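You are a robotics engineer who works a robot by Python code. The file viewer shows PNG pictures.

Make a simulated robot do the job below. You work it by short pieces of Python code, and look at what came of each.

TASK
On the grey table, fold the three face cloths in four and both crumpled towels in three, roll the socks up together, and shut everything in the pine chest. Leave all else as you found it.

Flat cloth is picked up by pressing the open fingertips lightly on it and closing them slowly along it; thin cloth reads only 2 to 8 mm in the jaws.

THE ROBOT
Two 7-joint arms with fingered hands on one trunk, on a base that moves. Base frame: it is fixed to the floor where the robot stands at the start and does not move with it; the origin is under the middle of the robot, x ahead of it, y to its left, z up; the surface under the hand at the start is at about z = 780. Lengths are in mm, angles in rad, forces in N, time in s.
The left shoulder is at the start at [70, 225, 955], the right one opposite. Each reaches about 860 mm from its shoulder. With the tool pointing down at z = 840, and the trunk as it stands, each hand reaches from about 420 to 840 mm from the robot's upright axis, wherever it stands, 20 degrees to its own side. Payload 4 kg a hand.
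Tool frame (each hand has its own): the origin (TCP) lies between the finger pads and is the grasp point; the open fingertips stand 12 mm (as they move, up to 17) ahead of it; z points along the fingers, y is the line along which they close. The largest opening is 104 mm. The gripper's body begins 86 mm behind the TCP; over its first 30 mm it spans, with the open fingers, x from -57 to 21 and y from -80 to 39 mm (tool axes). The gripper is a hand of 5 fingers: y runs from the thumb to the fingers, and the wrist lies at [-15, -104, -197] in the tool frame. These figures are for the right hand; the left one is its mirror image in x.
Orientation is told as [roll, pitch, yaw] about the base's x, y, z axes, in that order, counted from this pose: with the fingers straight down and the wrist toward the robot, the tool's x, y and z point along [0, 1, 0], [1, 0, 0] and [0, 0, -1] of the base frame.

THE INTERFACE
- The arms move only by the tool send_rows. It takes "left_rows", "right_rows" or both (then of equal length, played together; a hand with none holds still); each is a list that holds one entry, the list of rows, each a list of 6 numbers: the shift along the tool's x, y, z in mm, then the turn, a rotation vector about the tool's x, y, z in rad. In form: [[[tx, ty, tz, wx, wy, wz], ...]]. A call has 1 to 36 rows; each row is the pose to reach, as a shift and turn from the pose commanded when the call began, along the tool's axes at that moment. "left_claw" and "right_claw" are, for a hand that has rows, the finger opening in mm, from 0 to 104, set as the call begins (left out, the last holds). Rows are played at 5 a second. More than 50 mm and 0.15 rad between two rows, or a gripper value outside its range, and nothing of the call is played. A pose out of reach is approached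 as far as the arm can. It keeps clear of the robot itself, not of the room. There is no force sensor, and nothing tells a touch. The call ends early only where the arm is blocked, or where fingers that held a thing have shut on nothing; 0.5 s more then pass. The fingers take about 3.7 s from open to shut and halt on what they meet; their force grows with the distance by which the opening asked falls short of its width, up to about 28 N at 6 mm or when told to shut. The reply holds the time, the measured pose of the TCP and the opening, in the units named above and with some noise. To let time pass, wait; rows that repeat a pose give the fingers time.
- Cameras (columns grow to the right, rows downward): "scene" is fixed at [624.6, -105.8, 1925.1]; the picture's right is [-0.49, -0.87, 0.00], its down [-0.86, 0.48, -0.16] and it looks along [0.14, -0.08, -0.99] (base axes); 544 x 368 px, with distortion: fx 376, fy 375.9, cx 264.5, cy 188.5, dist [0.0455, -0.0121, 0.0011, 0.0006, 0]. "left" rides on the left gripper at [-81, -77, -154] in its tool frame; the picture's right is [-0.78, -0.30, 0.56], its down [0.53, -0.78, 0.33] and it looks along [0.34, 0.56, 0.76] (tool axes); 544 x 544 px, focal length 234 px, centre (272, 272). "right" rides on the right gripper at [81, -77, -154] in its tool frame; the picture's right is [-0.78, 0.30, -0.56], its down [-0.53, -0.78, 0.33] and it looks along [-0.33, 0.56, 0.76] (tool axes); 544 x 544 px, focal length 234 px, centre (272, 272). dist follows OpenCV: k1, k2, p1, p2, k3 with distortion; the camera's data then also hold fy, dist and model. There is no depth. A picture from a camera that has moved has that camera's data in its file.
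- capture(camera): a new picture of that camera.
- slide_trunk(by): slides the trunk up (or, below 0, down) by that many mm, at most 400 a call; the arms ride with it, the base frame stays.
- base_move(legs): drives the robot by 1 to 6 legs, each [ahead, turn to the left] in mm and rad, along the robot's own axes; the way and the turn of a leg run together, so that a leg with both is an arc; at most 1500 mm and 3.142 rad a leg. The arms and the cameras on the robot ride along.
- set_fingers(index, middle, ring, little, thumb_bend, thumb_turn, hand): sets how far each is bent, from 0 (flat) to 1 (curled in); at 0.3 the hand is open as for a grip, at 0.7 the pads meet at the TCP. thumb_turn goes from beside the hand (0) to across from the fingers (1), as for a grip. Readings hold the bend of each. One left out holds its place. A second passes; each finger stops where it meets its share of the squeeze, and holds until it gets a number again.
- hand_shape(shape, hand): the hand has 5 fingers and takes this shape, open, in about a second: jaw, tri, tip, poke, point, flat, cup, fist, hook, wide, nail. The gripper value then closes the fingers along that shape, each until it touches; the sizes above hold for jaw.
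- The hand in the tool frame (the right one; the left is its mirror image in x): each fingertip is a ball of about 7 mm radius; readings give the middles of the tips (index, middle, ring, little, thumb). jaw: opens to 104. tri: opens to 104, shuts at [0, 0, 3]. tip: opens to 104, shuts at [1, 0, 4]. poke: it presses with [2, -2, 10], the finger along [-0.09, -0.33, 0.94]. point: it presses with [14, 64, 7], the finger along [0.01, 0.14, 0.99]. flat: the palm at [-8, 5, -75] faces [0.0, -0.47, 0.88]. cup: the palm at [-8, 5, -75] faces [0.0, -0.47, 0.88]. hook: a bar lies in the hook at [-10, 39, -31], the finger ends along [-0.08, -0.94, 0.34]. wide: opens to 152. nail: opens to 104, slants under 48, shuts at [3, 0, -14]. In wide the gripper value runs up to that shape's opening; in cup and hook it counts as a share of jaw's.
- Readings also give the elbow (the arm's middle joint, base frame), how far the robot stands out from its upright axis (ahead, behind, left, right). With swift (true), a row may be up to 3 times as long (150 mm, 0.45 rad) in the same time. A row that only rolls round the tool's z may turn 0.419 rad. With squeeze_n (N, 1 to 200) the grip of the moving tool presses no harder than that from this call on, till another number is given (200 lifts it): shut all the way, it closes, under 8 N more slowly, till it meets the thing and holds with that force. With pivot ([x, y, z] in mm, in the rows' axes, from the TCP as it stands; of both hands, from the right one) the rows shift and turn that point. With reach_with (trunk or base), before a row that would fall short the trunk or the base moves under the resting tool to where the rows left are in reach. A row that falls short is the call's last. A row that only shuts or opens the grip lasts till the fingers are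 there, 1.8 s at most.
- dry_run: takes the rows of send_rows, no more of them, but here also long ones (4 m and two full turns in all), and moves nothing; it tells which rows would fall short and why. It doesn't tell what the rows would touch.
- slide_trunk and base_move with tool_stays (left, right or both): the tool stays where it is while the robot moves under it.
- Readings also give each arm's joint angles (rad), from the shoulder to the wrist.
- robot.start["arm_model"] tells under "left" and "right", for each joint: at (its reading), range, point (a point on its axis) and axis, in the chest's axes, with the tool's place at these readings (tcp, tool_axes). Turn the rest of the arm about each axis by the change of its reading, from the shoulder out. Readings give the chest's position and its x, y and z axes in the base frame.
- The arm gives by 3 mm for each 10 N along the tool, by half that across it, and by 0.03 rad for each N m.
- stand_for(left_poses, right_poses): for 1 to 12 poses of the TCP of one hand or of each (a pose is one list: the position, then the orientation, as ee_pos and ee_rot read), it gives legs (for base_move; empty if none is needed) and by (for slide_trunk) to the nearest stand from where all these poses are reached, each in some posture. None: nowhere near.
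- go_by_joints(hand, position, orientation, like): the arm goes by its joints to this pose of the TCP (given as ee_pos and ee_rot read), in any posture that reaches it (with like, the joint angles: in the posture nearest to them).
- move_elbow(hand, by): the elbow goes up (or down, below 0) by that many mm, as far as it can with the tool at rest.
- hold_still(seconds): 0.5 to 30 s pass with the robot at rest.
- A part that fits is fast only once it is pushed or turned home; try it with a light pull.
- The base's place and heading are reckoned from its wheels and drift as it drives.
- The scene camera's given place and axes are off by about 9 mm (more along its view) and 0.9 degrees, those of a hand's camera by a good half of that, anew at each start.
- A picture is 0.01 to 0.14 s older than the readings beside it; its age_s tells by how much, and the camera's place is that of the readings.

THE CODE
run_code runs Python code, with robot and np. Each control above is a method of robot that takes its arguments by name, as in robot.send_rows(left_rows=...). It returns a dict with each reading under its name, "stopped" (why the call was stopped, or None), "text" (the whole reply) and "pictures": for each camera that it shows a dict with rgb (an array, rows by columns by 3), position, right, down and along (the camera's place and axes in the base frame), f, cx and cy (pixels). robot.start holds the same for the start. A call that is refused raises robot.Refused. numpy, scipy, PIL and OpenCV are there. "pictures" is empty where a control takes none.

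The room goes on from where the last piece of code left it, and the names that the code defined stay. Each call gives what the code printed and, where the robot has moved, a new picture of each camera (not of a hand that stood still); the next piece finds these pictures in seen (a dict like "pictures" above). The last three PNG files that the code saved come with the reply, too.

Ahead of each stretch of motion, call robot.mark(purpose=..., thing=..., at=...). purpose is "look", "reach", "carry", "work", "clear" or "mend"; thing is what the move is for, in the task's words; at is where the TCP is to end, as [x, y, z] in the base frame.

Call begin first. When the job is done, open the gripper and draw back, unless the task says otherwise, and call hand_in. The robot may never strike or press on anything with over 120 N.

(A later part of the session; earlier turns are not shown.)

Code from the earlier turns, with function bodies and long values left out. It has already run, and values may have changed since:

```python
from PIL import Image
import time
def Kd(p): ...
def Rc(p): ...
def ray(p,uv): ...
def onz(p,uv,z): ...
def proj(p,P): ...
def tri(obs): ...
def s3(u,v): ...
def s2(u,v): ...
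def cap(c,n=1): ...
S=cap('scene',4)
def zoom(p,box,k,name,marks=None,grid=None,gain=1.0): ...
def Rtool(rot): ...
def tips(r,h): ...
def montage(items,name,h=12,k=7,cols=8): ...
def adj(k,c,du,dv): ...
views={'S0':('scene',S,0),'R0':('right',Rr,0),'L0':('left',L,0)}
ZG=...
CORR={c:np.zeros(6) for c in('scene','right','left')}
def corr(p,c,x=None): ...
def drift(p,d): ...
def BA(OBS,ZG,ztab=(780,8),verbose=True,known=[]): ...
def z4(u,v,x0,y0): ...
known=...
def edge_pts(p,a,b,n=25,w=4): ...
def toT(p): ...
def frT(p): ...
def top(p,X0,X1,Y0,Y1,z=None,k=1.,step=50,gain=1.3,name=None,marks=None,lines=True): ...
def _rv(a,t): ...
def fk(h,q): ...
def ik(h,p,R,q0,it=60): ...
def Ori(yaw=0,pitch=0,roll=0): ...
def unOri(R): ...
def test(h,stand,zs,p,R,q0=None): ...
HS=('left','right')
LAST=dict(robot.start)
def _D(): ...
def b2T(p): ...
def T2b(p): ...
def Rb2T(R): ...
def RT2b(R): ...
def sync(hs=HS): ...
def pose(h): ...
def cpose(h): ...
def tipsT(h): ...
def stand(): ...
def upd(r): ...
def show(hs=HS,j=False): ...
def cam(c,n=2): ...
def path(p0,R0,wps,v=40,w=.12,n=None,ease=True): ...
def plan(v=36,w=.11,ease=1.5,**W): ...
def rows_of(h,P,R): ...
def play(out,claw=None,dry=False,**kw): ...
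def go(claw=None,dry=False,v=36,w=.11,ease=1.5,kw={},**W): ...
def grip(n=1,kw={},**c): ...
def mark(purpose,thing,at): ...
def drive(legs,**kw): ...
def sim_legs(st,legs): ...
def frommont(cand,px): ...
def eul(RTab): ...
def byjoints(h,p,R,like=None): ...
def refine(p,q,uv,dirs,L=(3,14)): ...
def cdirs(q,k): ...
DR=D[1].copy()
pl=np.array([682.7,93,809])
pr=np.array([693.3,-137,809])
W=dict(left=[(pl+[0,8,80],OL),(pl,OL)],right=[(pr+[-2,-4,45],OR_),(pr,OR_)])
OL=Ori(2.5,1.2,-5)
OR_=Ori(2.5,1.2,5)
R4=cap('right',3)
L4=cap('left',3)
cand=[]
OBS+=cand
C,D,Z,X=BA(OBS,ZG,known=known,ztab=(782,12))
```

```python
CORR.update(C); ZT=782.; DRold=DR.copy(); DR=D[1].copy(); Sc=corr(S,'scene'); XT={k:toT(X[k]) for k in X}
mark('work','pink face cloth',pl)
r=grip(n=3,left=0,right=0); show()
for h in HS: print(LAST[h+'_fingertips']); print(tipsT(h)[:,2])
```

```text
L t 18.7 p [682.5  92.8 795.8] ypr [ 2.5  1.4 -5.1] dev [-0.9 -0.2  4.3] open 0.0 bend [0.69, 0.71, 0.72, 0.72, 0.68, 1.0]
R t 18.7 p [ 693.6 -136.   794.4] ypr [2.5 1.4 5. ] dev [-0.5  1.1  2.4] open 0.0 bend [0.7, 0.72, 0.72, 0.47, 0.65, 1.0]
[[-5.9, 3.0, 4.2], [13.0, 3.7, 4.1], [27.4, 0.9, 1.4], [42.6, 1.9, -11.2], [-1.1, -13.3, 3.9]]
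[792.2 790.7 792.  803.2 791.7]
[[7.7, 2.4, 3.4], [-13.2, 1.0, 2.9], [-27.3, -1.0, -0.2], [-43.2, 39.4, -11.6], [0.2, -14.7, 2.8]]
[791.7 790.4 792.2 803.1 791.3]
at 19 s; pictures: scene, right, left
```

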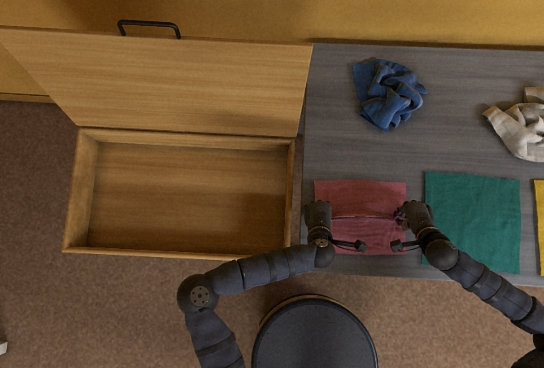

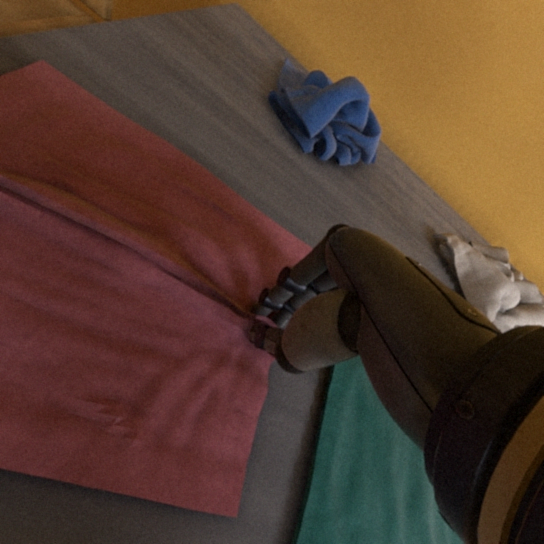

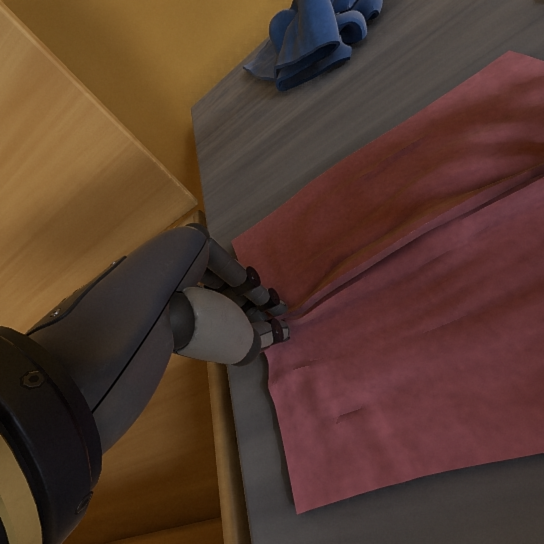

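```python
pl1=np.array([765,95,925]);pr1=np.array([765,-137,925]); OL1=Ori(0,0,-5);OR1=Ori(0,0,5)
mark('work','pink face cloth',pl1)
r=go(left=[(pl+[8,1,60],None),(pl1,OL1)],right=[(pr+[5,0,60],None),(pr1,OR1)],v=22); show()
for h in HS: print(LAST[h+'_fingertips'])
```

```text
L t 21.8 p [764.7  94.9 925.3] ypr [-0.1  0.1 -5.1] dev [-0.3 -0.1  0.3] open 0.0 bend [0.69, 0.71, 0.72, 0.72, 0.69, 1.0]
R t 21.8 p [ 764.8 -136.8  925. ] ypr [-0.1  0.2  5. ] dev [-0.2  0.2  0. ] open 0.0 bend [0.7, 0.71, 0.72, 0.48, 0.66, 1.0]
[[-5.9, 3.0, 4.2], [13.0, 3.7, 4.1], [27.4, 0.9, 1.4], [42.6, 1.9, -11.2], [-1.1, -13.3, 3.9]]
[[7.7, 2.4, 3.4], [-10.5, 1.4, 4.0], [-27.3, -1.0, -0.2], [-43.5, 38.5, -12.1], [0.2, -13.0, 2.7]]
at 22 s; pictures: scene, right, left
```

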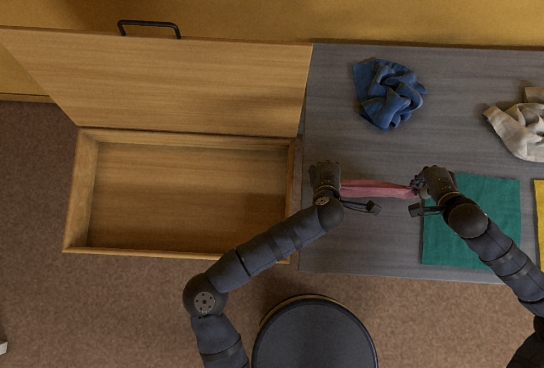

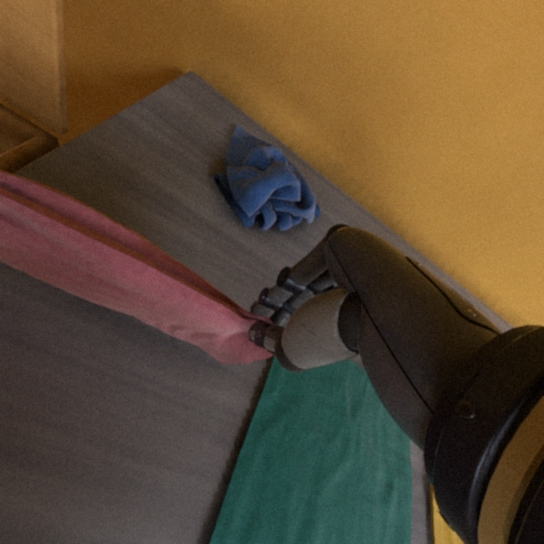

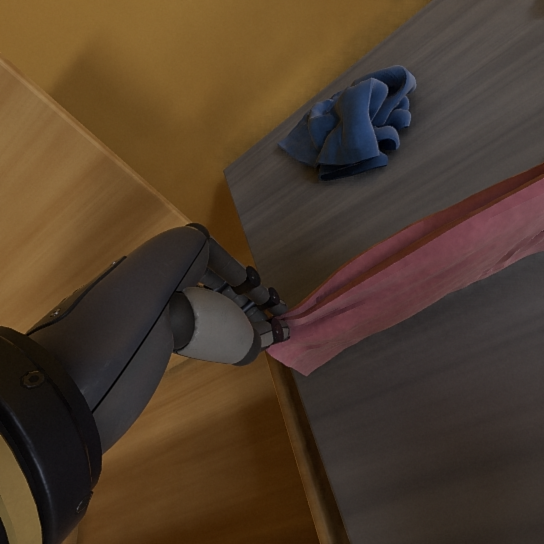

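```python
def both(x,z,p,yl=95,yr=-137): return dict(left=((x,yl,z),None if p is None else Ori(0,p,-5)),right=((x,yr,z),None if p is None else Ori(0,p,5)))
def seq(*ds): return {h:[d[h] for d in ds] for h in ds[0]}
W=seq(both(735,897,None),both(680,858,None),both(635,818,None),both(605,803,25))
go(dry=True,**W)
mark('work','pink face cloth',(605,95,803))
r=go(v=18,**W); show()
```

```text
dry 8 rows: every row is in reach
L t 26.6 p [604.6  95.3 803.9] ypr [ 0.1 24.9 -5. ] dev [-0.4  0.3  0.9] open 0.0 bend [0.67, 0.7, 0.72, 0.72, 0.69, 1.0]
R t 26.6 p [ 604.9 -136.4  803.3] ypr [-0.2 24.8  5.2] dev [-0.1  0.6  0.3] open 0.0 bend [0.68, 0.71, 0.72, 0.48, 0.67, 1.0]
at 27 s; pictures: scene, right, left
```

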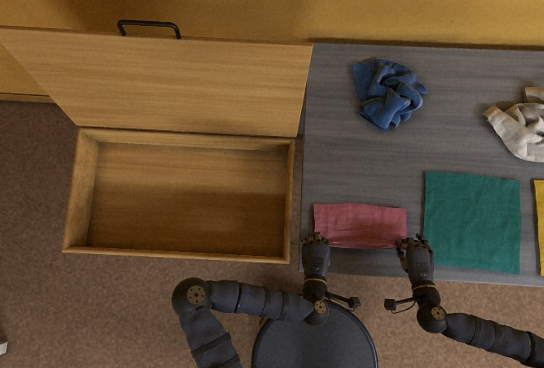

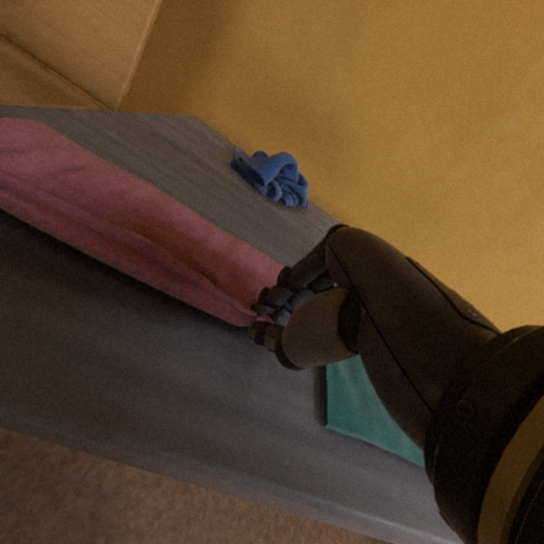

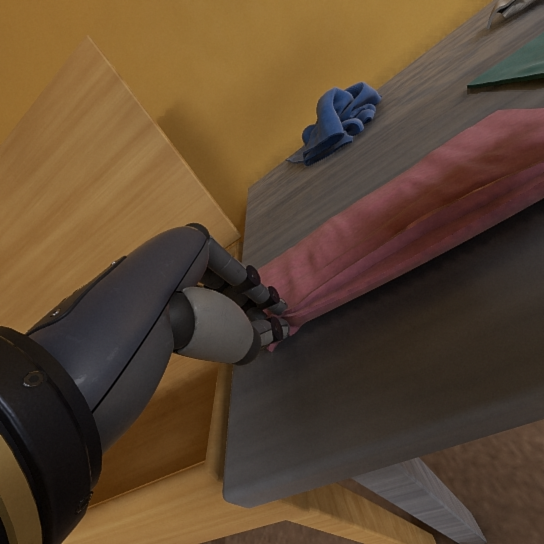

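```python
mark('clear','pink face cloth',(560,110,880))
r=go(claw=dict(left=30,right=30),v=4,ease=.5,**seq(both(597,807,25)))
r=go(v=22,**seq(both(565,822,None),both(555,880,10,yl=110,yr=-170))); show()
Sn=cam('scene',3); a=top(Sn,500,800,-220,170,k=2,step=50)
Image.fromarray(a).save('a.png')
```

```text
L t 29.6 p [554.1 110.  880.6] ypr [ 0.2 10.1 -5.1] dev [-0.9  0.   0.6] open 32.0 bend [0.59, 0.58, 0.58, 0.59, 0.57, 1.0]
R t 29.6 p [ 555.  -169.8  880.1] ypr [-0.1  9.9  5.2] dev [-0.   0.2  0.1] open 31.3 bend [0.58, 0.59, 0.59, 0.58, 0.57, 1.0]
at 30 s; pictures: scene, right, left, a.png
```

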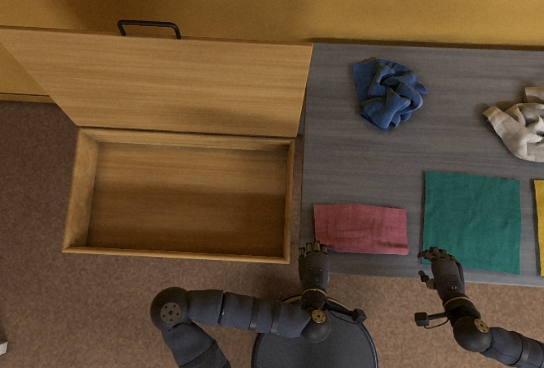

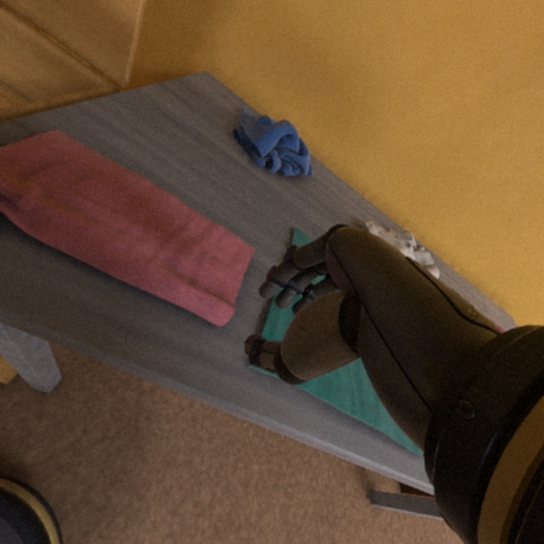

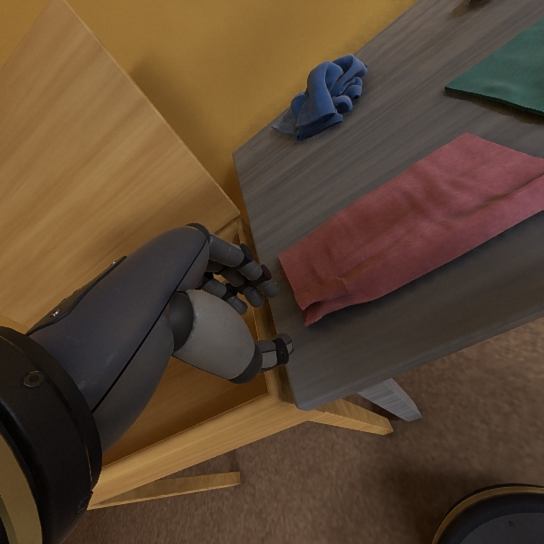

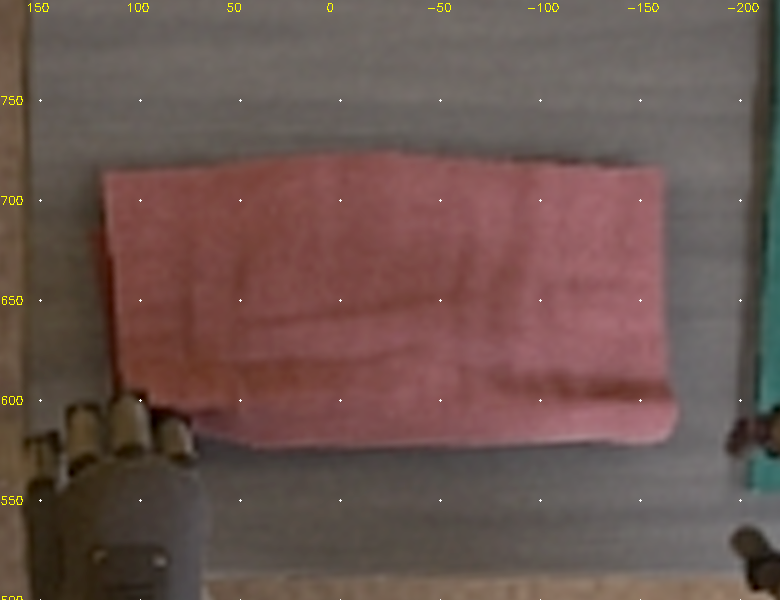

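```python
Ln=cam('left',3);Rn=cam('right',3)
zoom(Ln,(260,110,544,340),4,'a.png',gain=1.5); zoom(Rn,(0,110,284,340),4,'b.png',gain=1.5)
Image.fromarray(np.vstack([top(Ln,540,780,-220,170,k=2),top(Rn,540,780,-220,170,k=2)])).save('c.png')
```

```text
at 30 s; pictures: a.png, b.png, c.png
```

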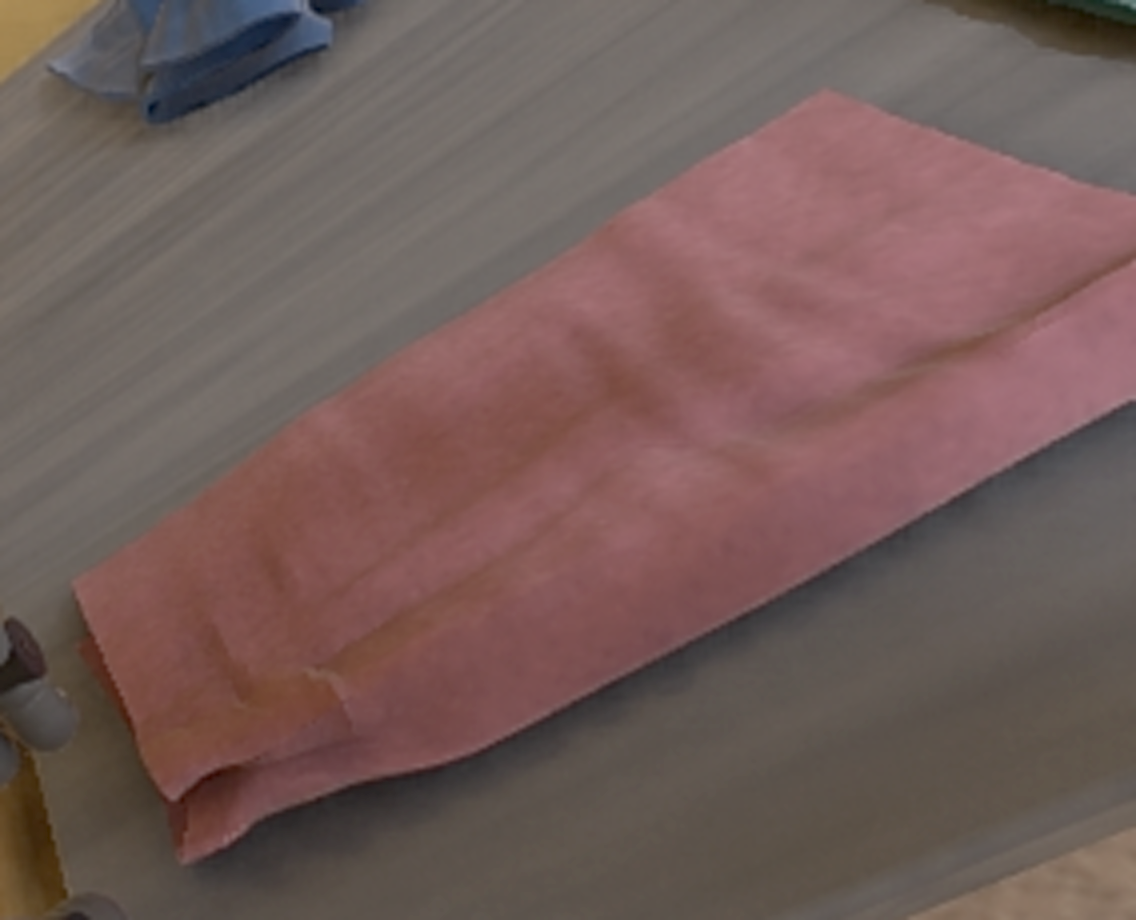

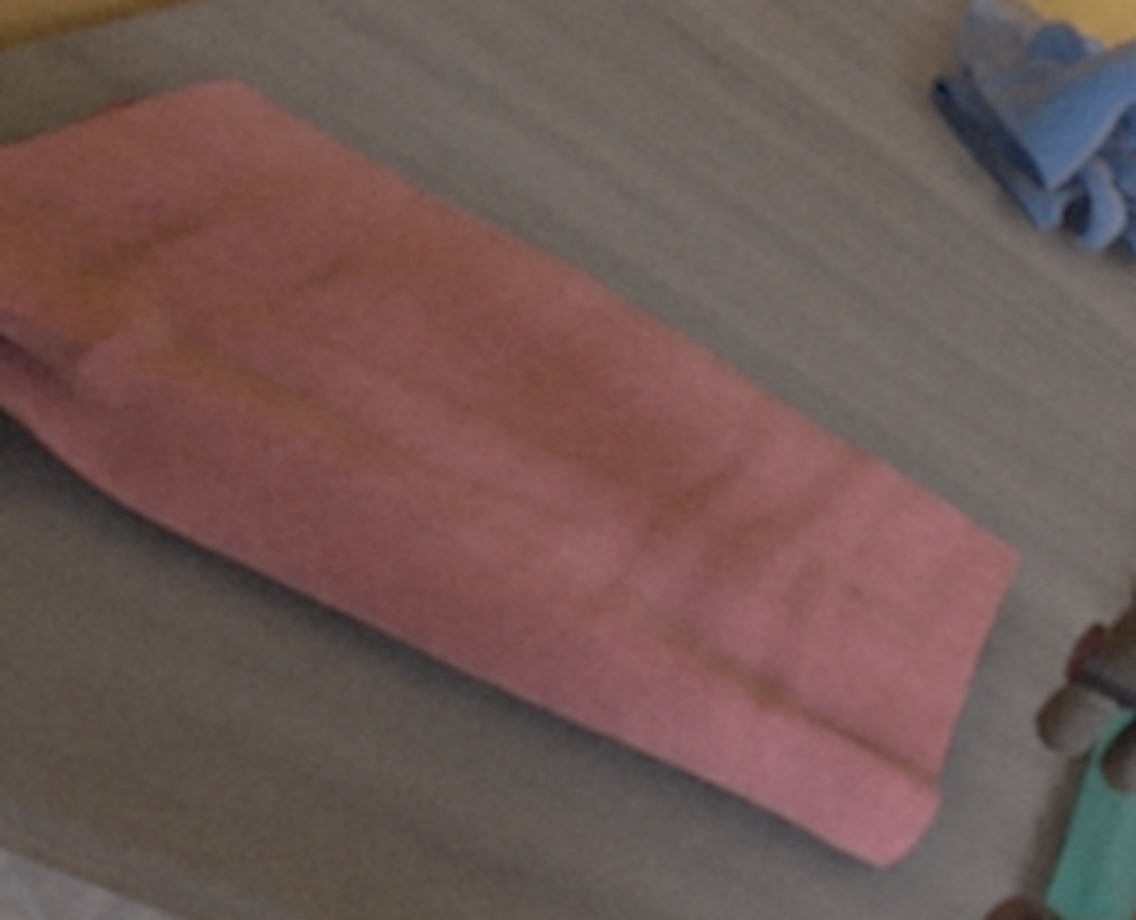

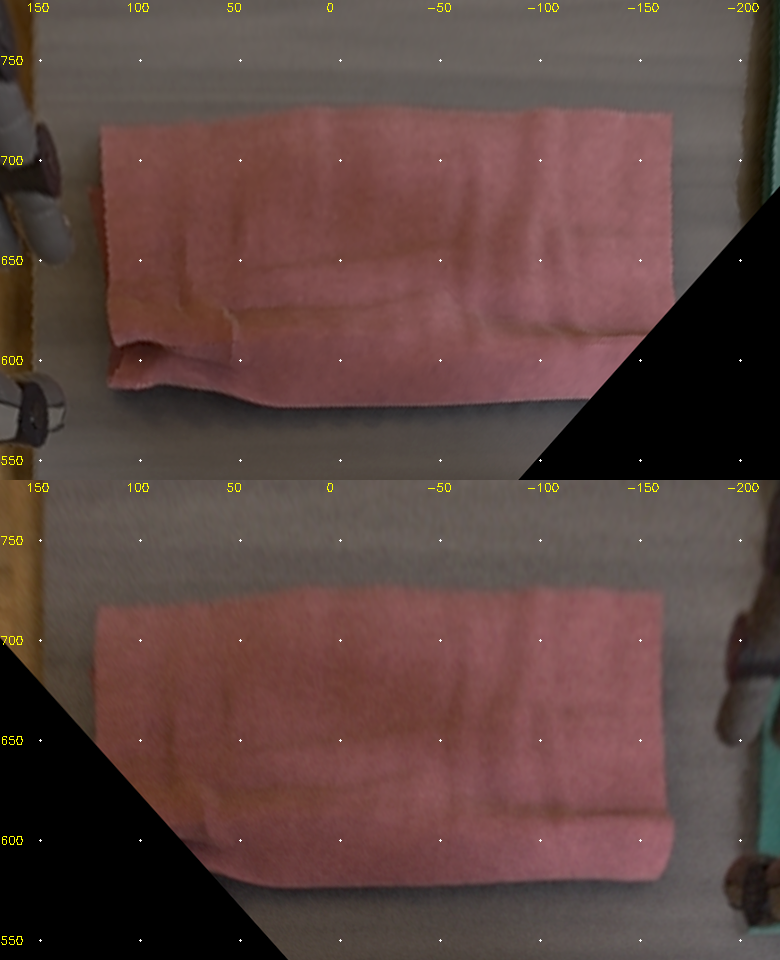

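```python
O2=Ori(-90,1.2,-3)
p2=np.array([646,-23,793.])
W=dict(left=[((620,10,870),Ori(-70,3,-3)),(p2+[0,0,25],O2),(p2,O2)],right=[((570,-240,900),None),((585,-270,905),None),((590,-280,905),Ori(10,5,5))])
go(dry=True,**W)
mark('reach','pink face cloth',p2)
r=go(claw=dict(left=56),ease=2.5,**W); show(j=True); print(tipsT('left'))
```

```text
dry 17 rows: every row is in reach
L t 33.7 p [645.2 -23.3 796.9] ypr [-90.2   1.4  -2.7] dev [-0.8 -0.3  3.9] open 55.8 bend [0.49, 0.48, 0.48, 0.49, 0.5, 1.0] q [1.45, 0.3, -1.646, 1.306, 1.963, -0.918, -0.74]
R t 33.7 p [ 589.5 -280.2  905.1] ypr [10.1  4.9  5.1] dev [-0.5 -0.2  0.1] open 31.3 bend [0.58, 0.59, 0.59, 0.58, 0.57, 1.0] q [1.326, 1.463, -1.255, 2.175, 1.248, -0.984, 0.656]
[[639.1 -59.  793.8]
 [655.9 -58.6 793.7]
 [673.2 -59.7 795.5]
 [688.5 -59.8 807.9]
 [645.7  12.5 792.7]]
at 34 s; pictures: scene, right, left
```

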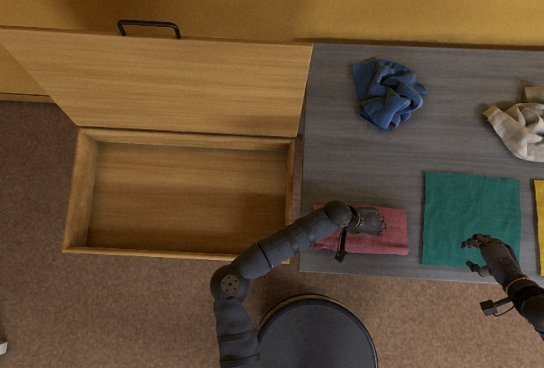

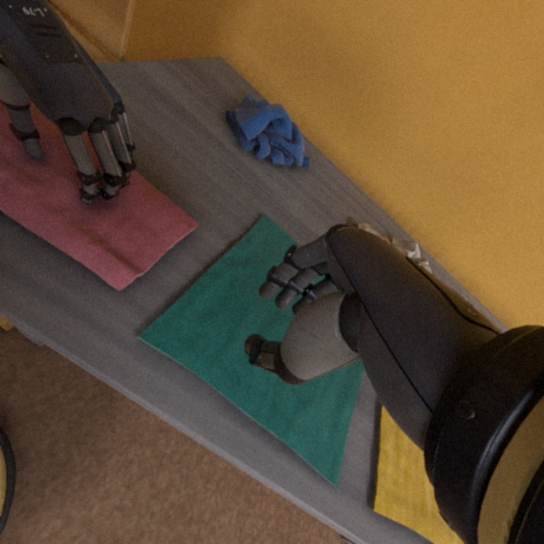

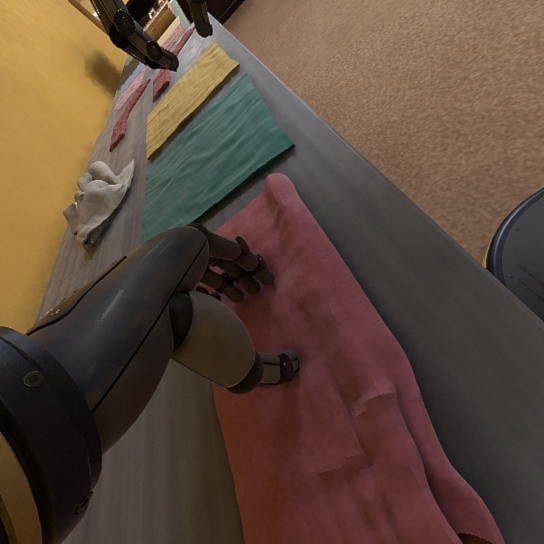

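```python
mark('work','pink face cloth',p2)
r=grip(n=3,left=0); show(['left']); print(LAST['left_fingertips'])
Rn=cam('right',3);Ln=cam('left',3); zoom(Rn,(0,100,220,320),4,'a.png',gain=1.5)
```

```text
L t 37.2 p [645.4 -23.4 797.7] ypr [-90.1   1.4  -2.6] dev [-0.6 -0.4  4.7] open 0.0 bend [0.68, 0.71, 0.71, 0.72, 0.65, 1.0]
[[-7.2, 3.4, 5.4], [13.7, 3.0, 3.7], [27.4, 0.9, 0.9], [42.3, 1.7, -12.1], [0.0, -15.0, 3.0]]
at 37 s; pictures: scene, left, a.png
```

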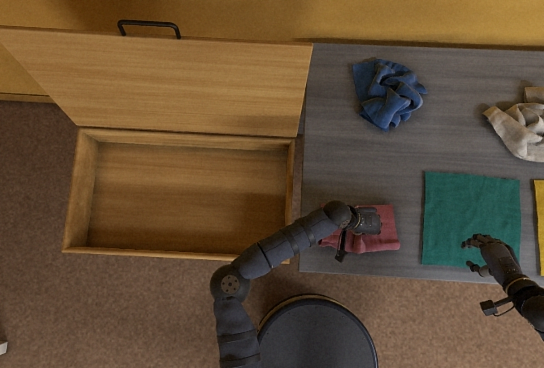

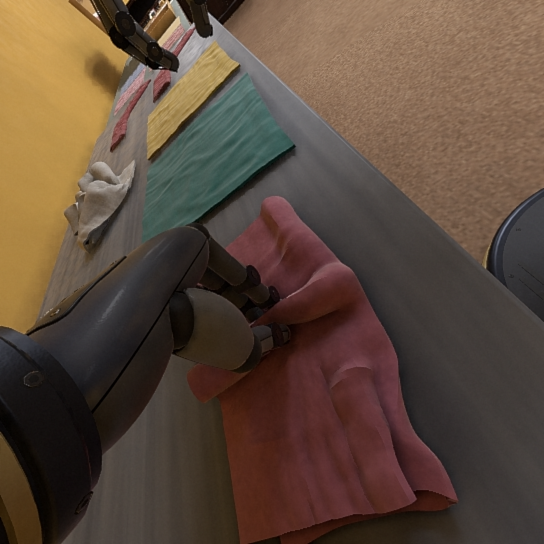

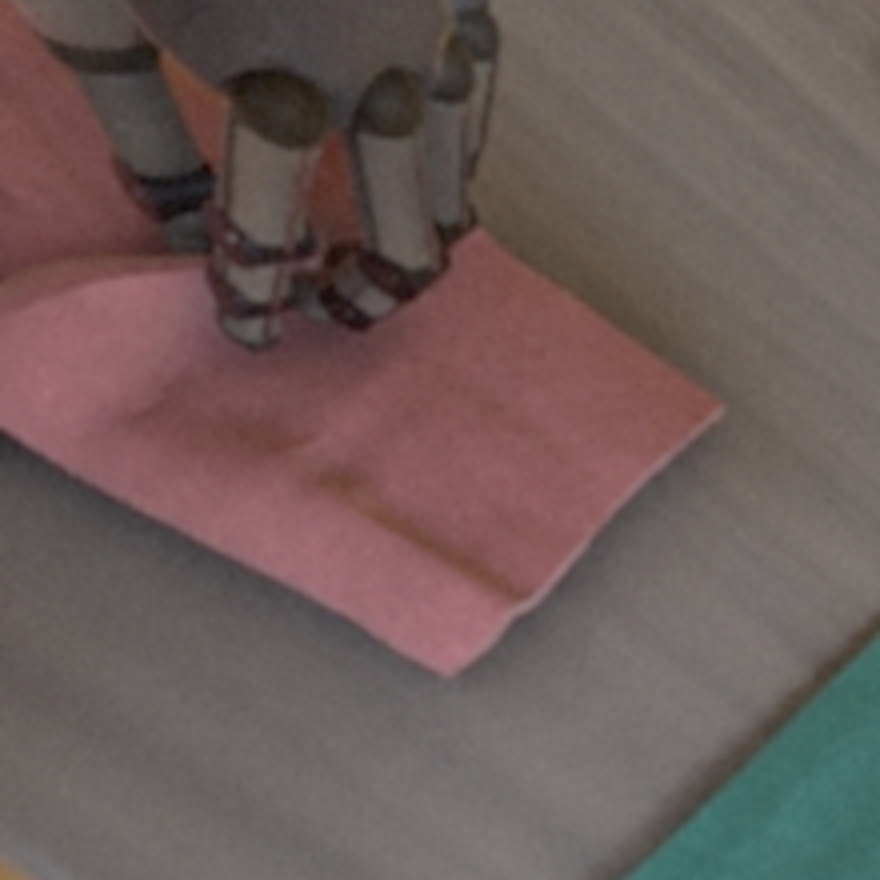

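```python
mark('work','pink face cloth',(646,-95,925))
r=go(left=[(p2+[0,-8,60],None),((646,-95,925),Ori(-90,0,-3))],v=22); show(['left']); print(LAST['left_fingertips'])
Rn=cam('right',3);Ln=cam('left',3); zoom(Rn,(0,0,260,260),3,'a.png',gain=1.5)
```

```text
L t 39.4 p [645.  -94.8 925.4] ypr [-90.1   0.2  -2.9] dev [-1.   0.2  0.4] open 0.0 bend [0.68, 0.7, 0.71, 0.72, 0.66, 1.0]
[[-7.2, 3.4, 5.4], [14.7, 3.2, 5.2], [27.4, 0.9, 0.9], [42.3, 1.7, -12.1], [0.0, -15.0, 3.0]]
at 40 s; pictures: scene, left, a.png
```

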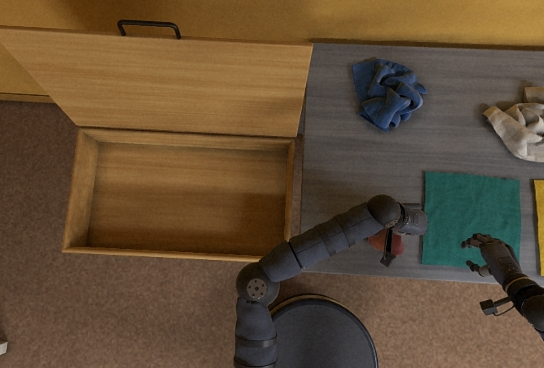

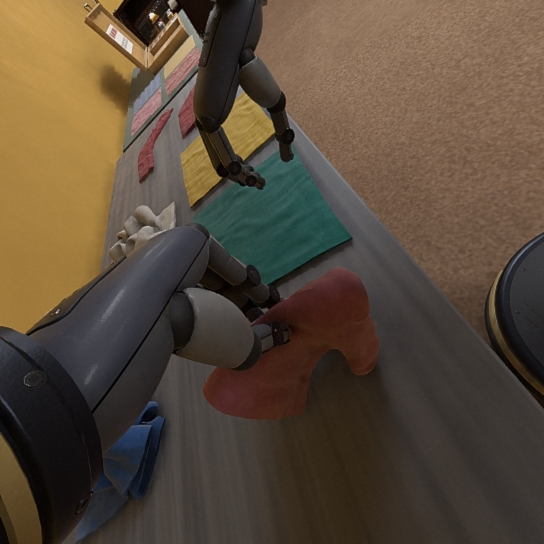

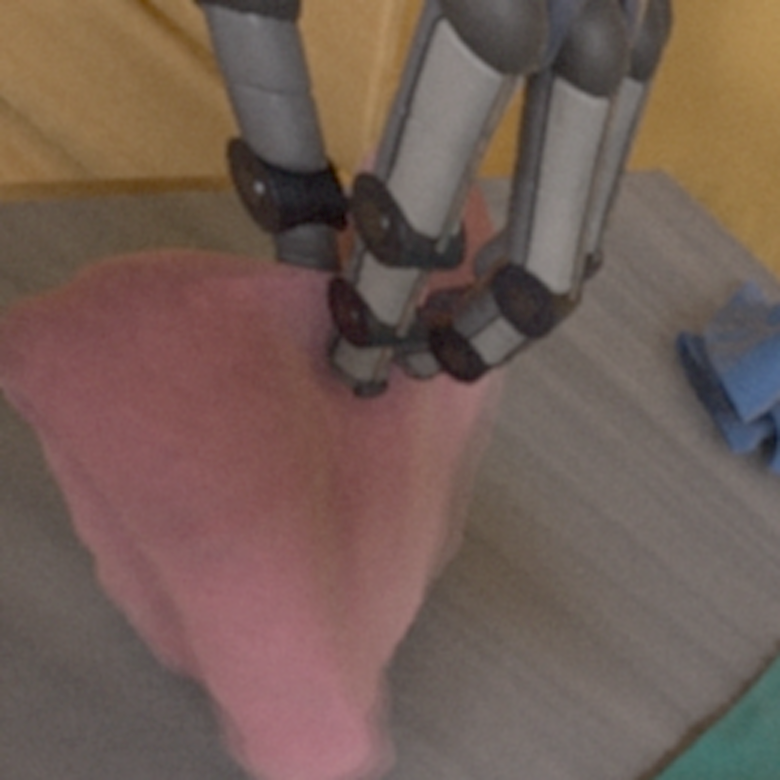

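```python
time.sleep(2)
Rn=cam('right',1);Ln=cam('left',1); a=zoom(Rn,(0,0,240,330),3,None,gain=1.6); b=zoom(Ln,(170,160,410,490),3,None,gain=1.6); Image.fromarray(np.hstack([a,b])).save('a.png')
```

```text
at 42 s; pictures: a.png
```

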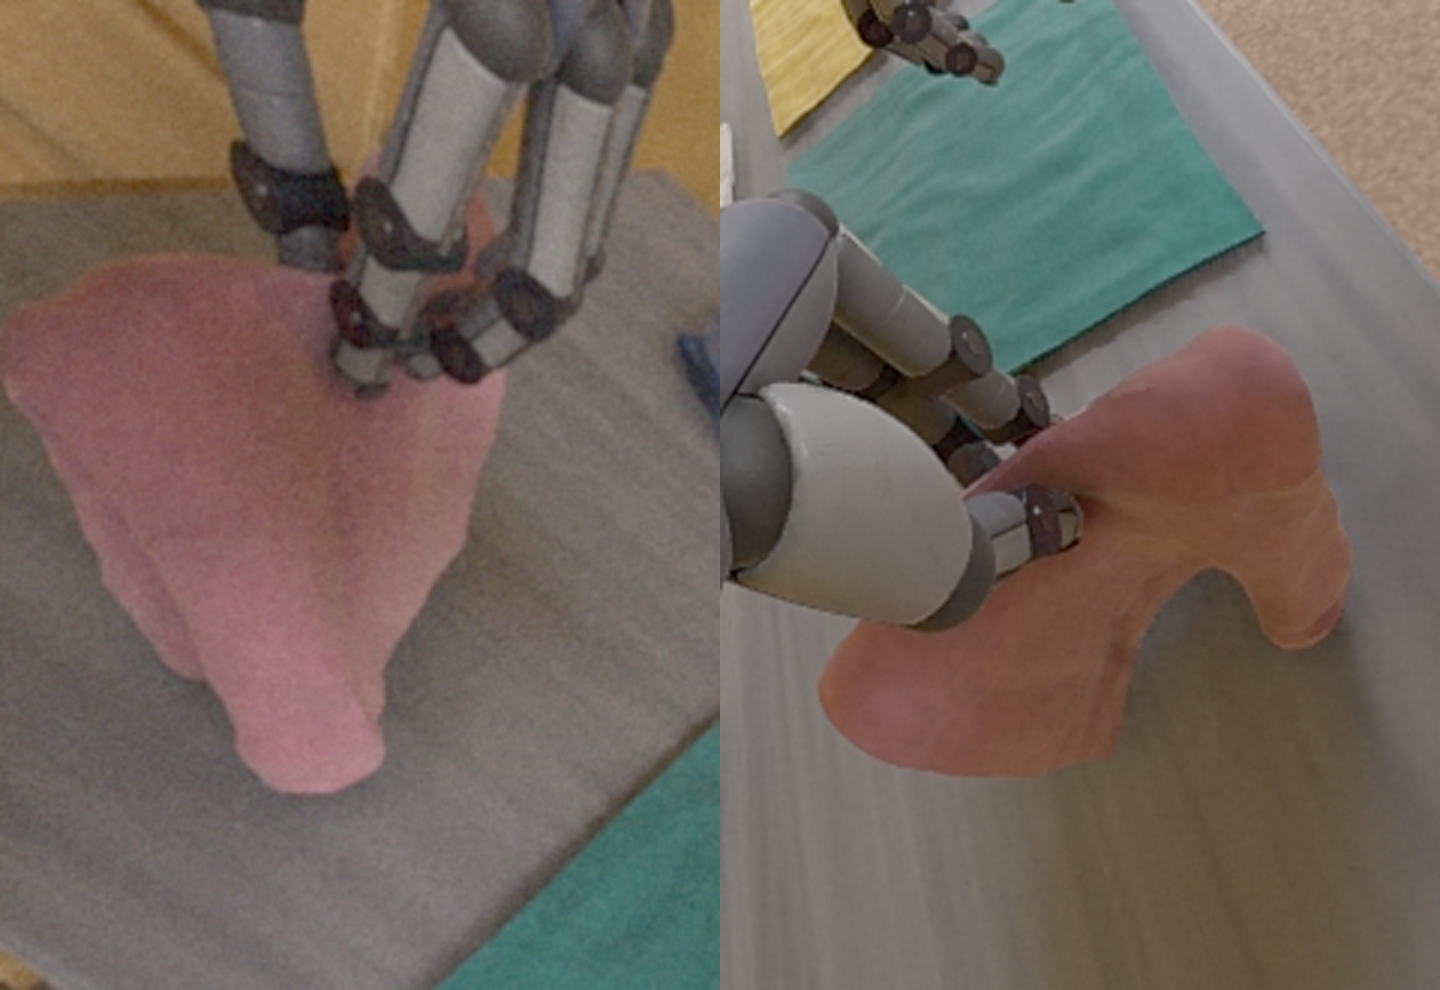

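```python
mark('work','pink face cloth',(646,70,807))
r=go(left=[((646,-55,900),None),((646,0,860),None),((646,42,822),None),((646,70,807),Ori(-90,25,-3))],v=16); show(['left'])
Rn=cam('right',1);Ln=cam('left',1); a=zoom(Rn,(0,40,200,240),4,None,gain=1.6); b=zoom(Ln,(180,200,380,400),4,None,gain=1.6); Image.fromarray(np.hstack([a,b])).save('a.png')
```

```text
L t 45.1 p [645.6  70.4 808.1] ypr [-90.   25.2  -2.9] dev [-0.4  0.4  1.1] open 0.0 bend [0.66, 0.69, 0.71, 0.72, 0.67, 1.0]
at 45 s; pictures: scene, left, a.png
```

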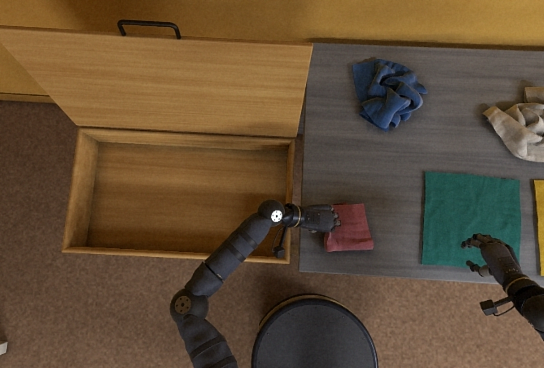

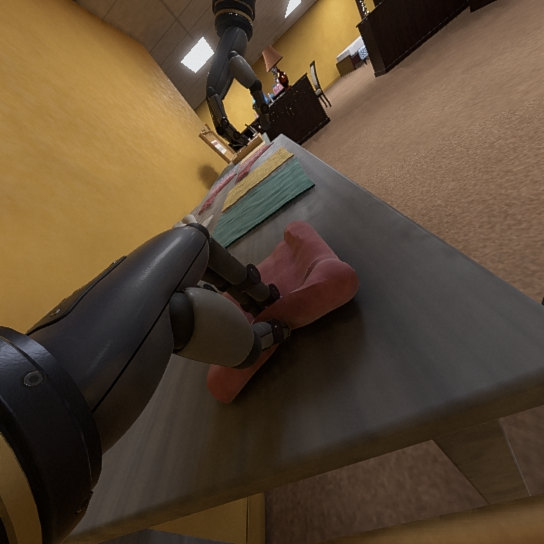

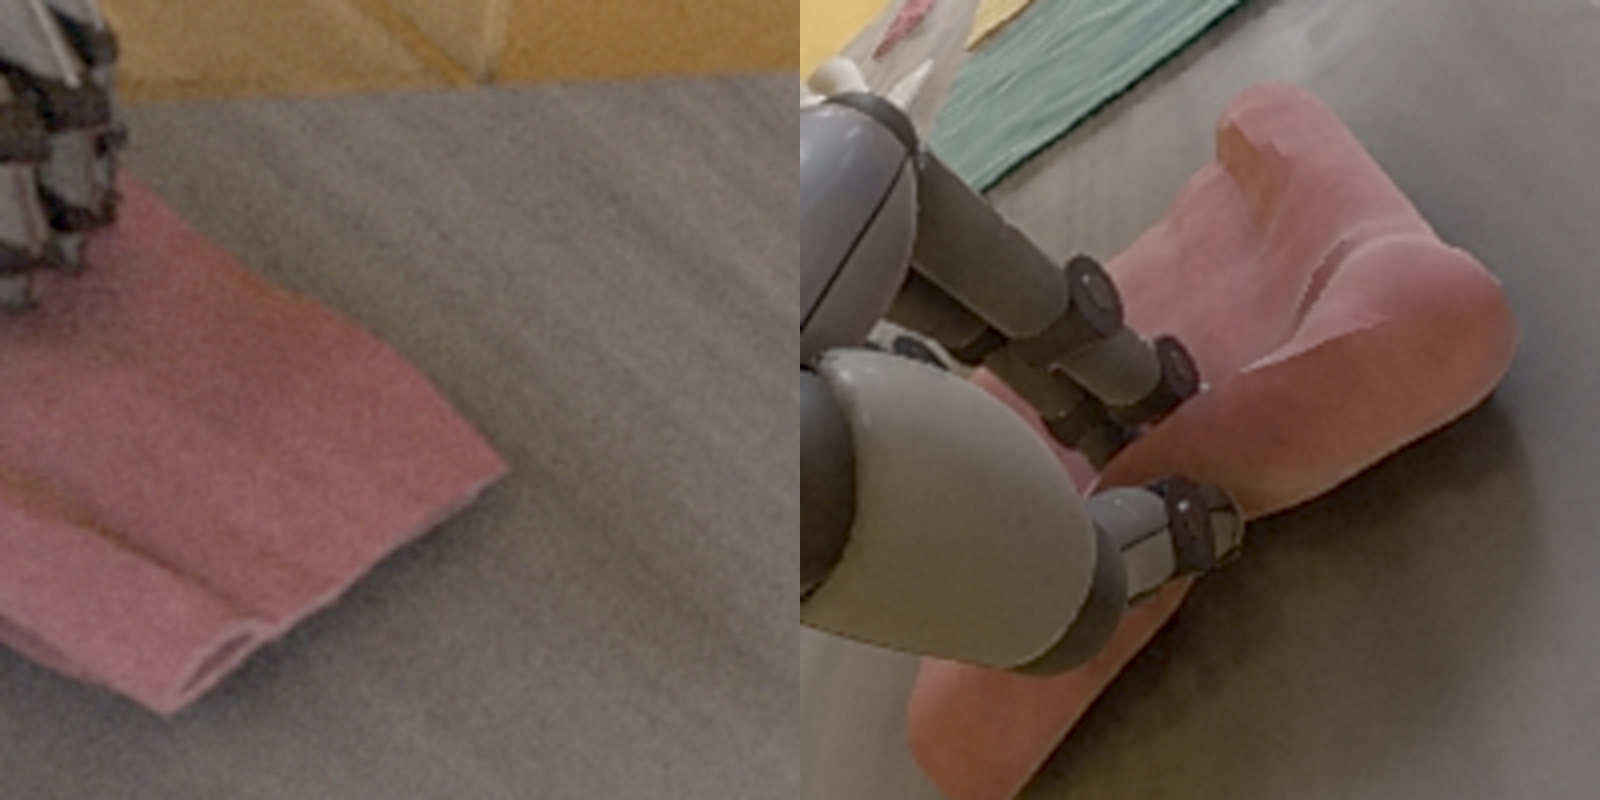

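```python
mark('clear','pink face cloth',(646,135,870))
r=go(claw=dict(left=34),v=4,ease=.5,left=[((646,80,811),None)])
r=go(v=22,left=[((646,115,828),None),((646,135,870),Ori(-90,12,-3))]); show(['left'])
Sn=cam('scene',3);Rn=cam('right',2);Ln=cam('left',2)
Image.fromarray(np.hstack([top(p,540,760,-100,150,k=2,z=790) for p in (Sn,Ln,Rn)])).save('a.png')
a=zoom(Rn,(0,40,200,240),4,None,gain=1.6); b=zoom(Ln,(200,180,400,380),4,None,gain=1.6); Image.fromarray(np.hstack([a,b])).save('b.png')
```

```text
L t 48.0 p [645.4 136.1 870.8] ypr [-89.8  12.   -3. ] dev [-0.6  1.1  0.8] open 36.0 bend [0.57, 0.57, 0.57, 0.57, 0.56, 1.0]
at 48 s; pictures: scene, left, a.png, b.png
```

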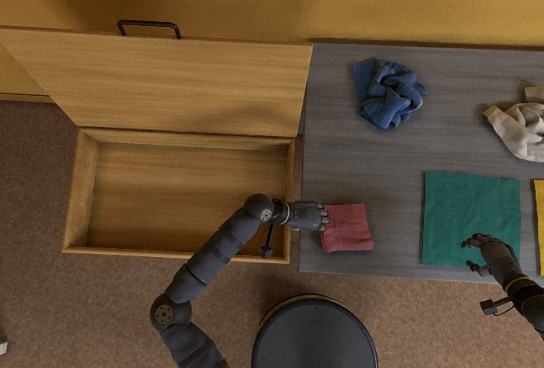

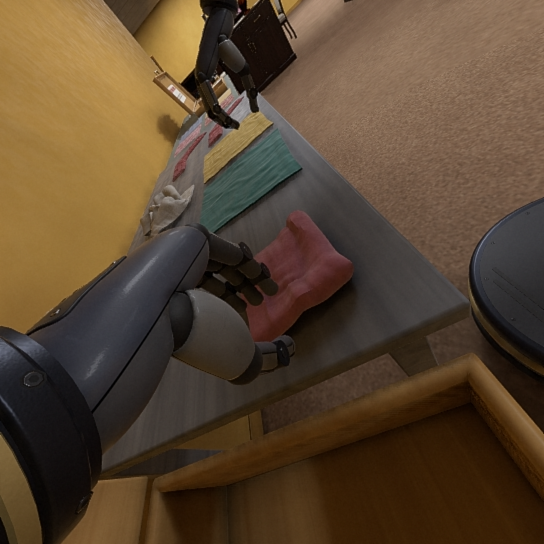

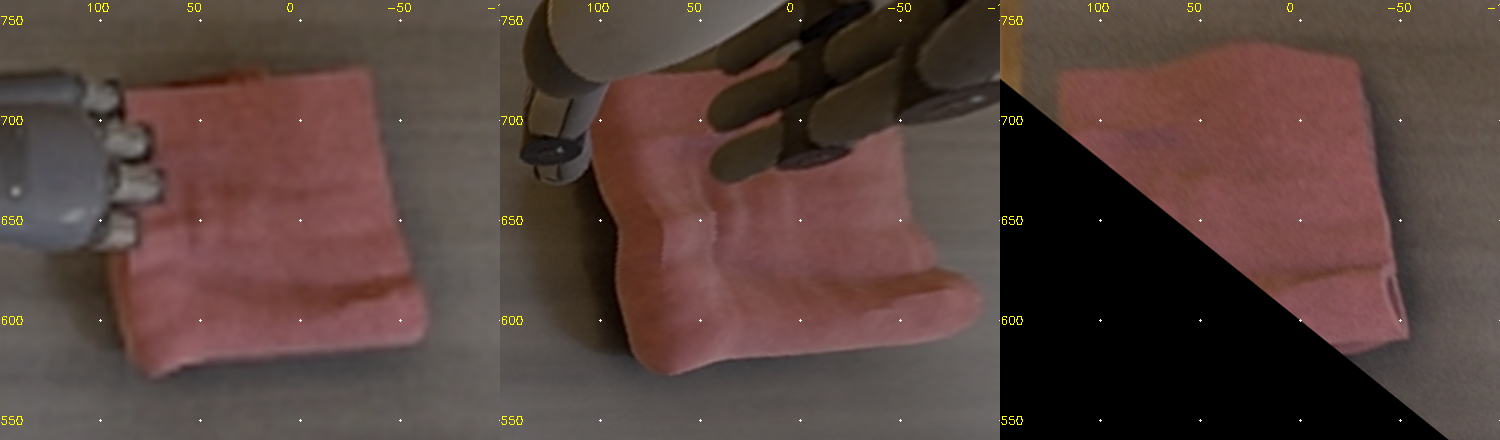

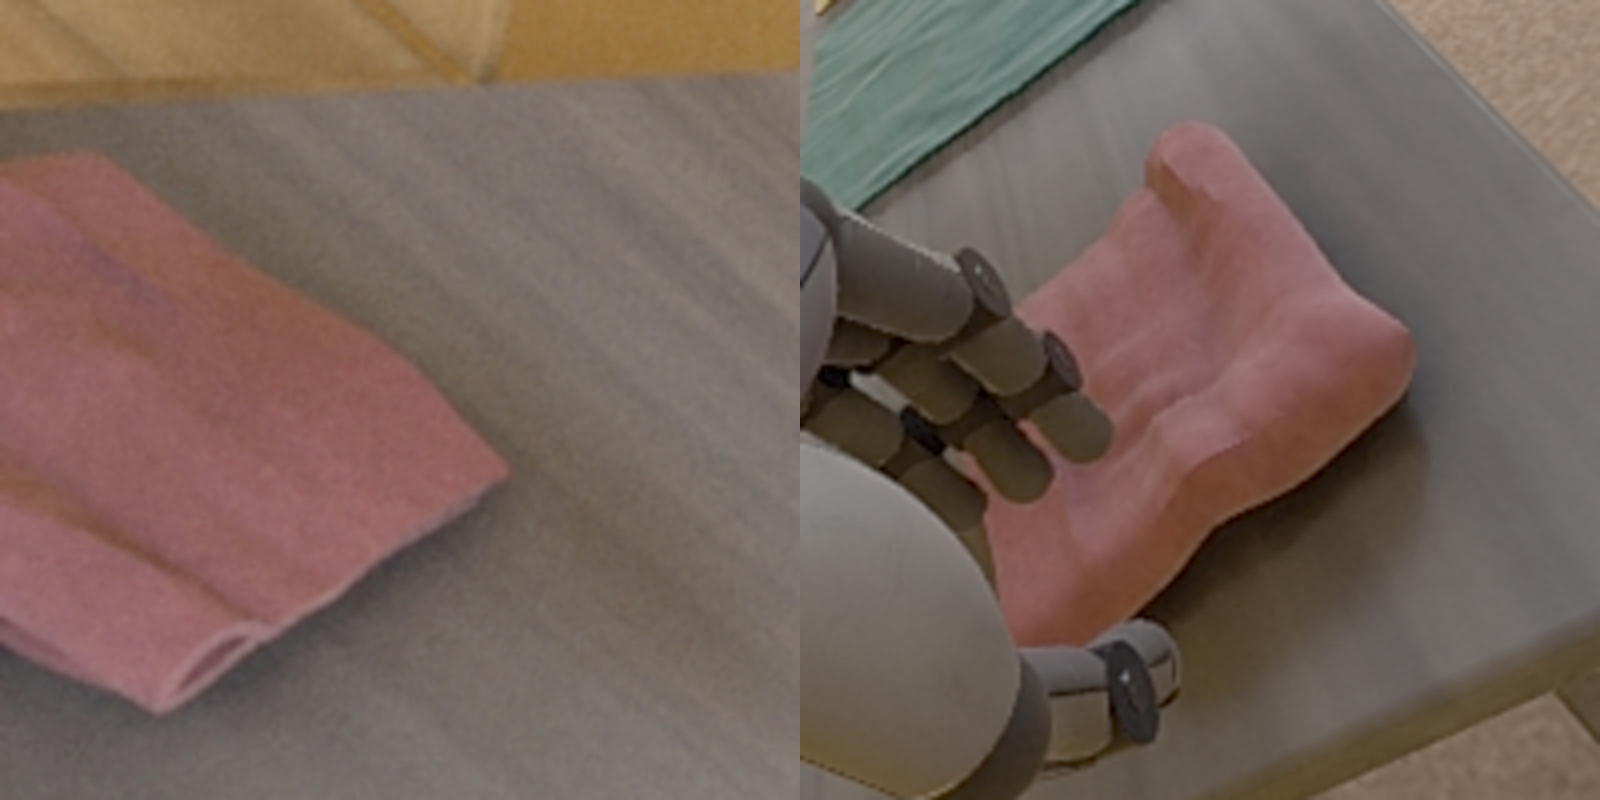

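```python
O3=Ori(-90,8,-3); p3=np.array([646,75,794.5])
mark('reach','pink face cloth',p3)
r=go(claw=dict(left=50),v=18,ease=2,left=[(p3+[0,6,32],O3),(p3,O3)]); show(['left']); print(tipsT('left'))
Ln=cam('left',1); b=zoom(Ln,(200,200,420,420),3,None,gain=1.6)
r=grip(n=3,left=0); show(['left']); print(LAST['left_fingertips'])
Ln=cam('left',1); a=zoom(Ln,(200,200,420,420),3,None,gain=1.6); Image.fromarray(np.hstack([b,a])).save('b.png')
```

```text
L t 50.1 p [645.9  75.4 797.7] ypr [-90.    8.3  -2.7] dev [-0.1  0.4  3.2] open 49.6 bend [0.51, 0.52, 0.51, 0.51, 0.5, 1.0]
[[639.3  43.1 798.6]
 [657.2  43.8 798.1]
 [672.9  43.6 801. ]
 [689.4  41.1 812.7]
 [645.6 108.4 789.8]]
L t 53.2 p [645.1  73.8 801. ] ypr [-90.2   8.4  -2.6] dev [-0.9 -1.2  6.5] open 4.8 bend [0.65, 0.66, 0.71, 0.71, 0.69, 1.0]
[[-6.2, 11.7, 5.5], [10.5, 13.4, 4.1], [28.0, 4.7, -0.1], [42.9, 6.8, -12.4], [-0.5, -7.6, 1.5]]
at 53 s; pictures: scene, left, b.png
```

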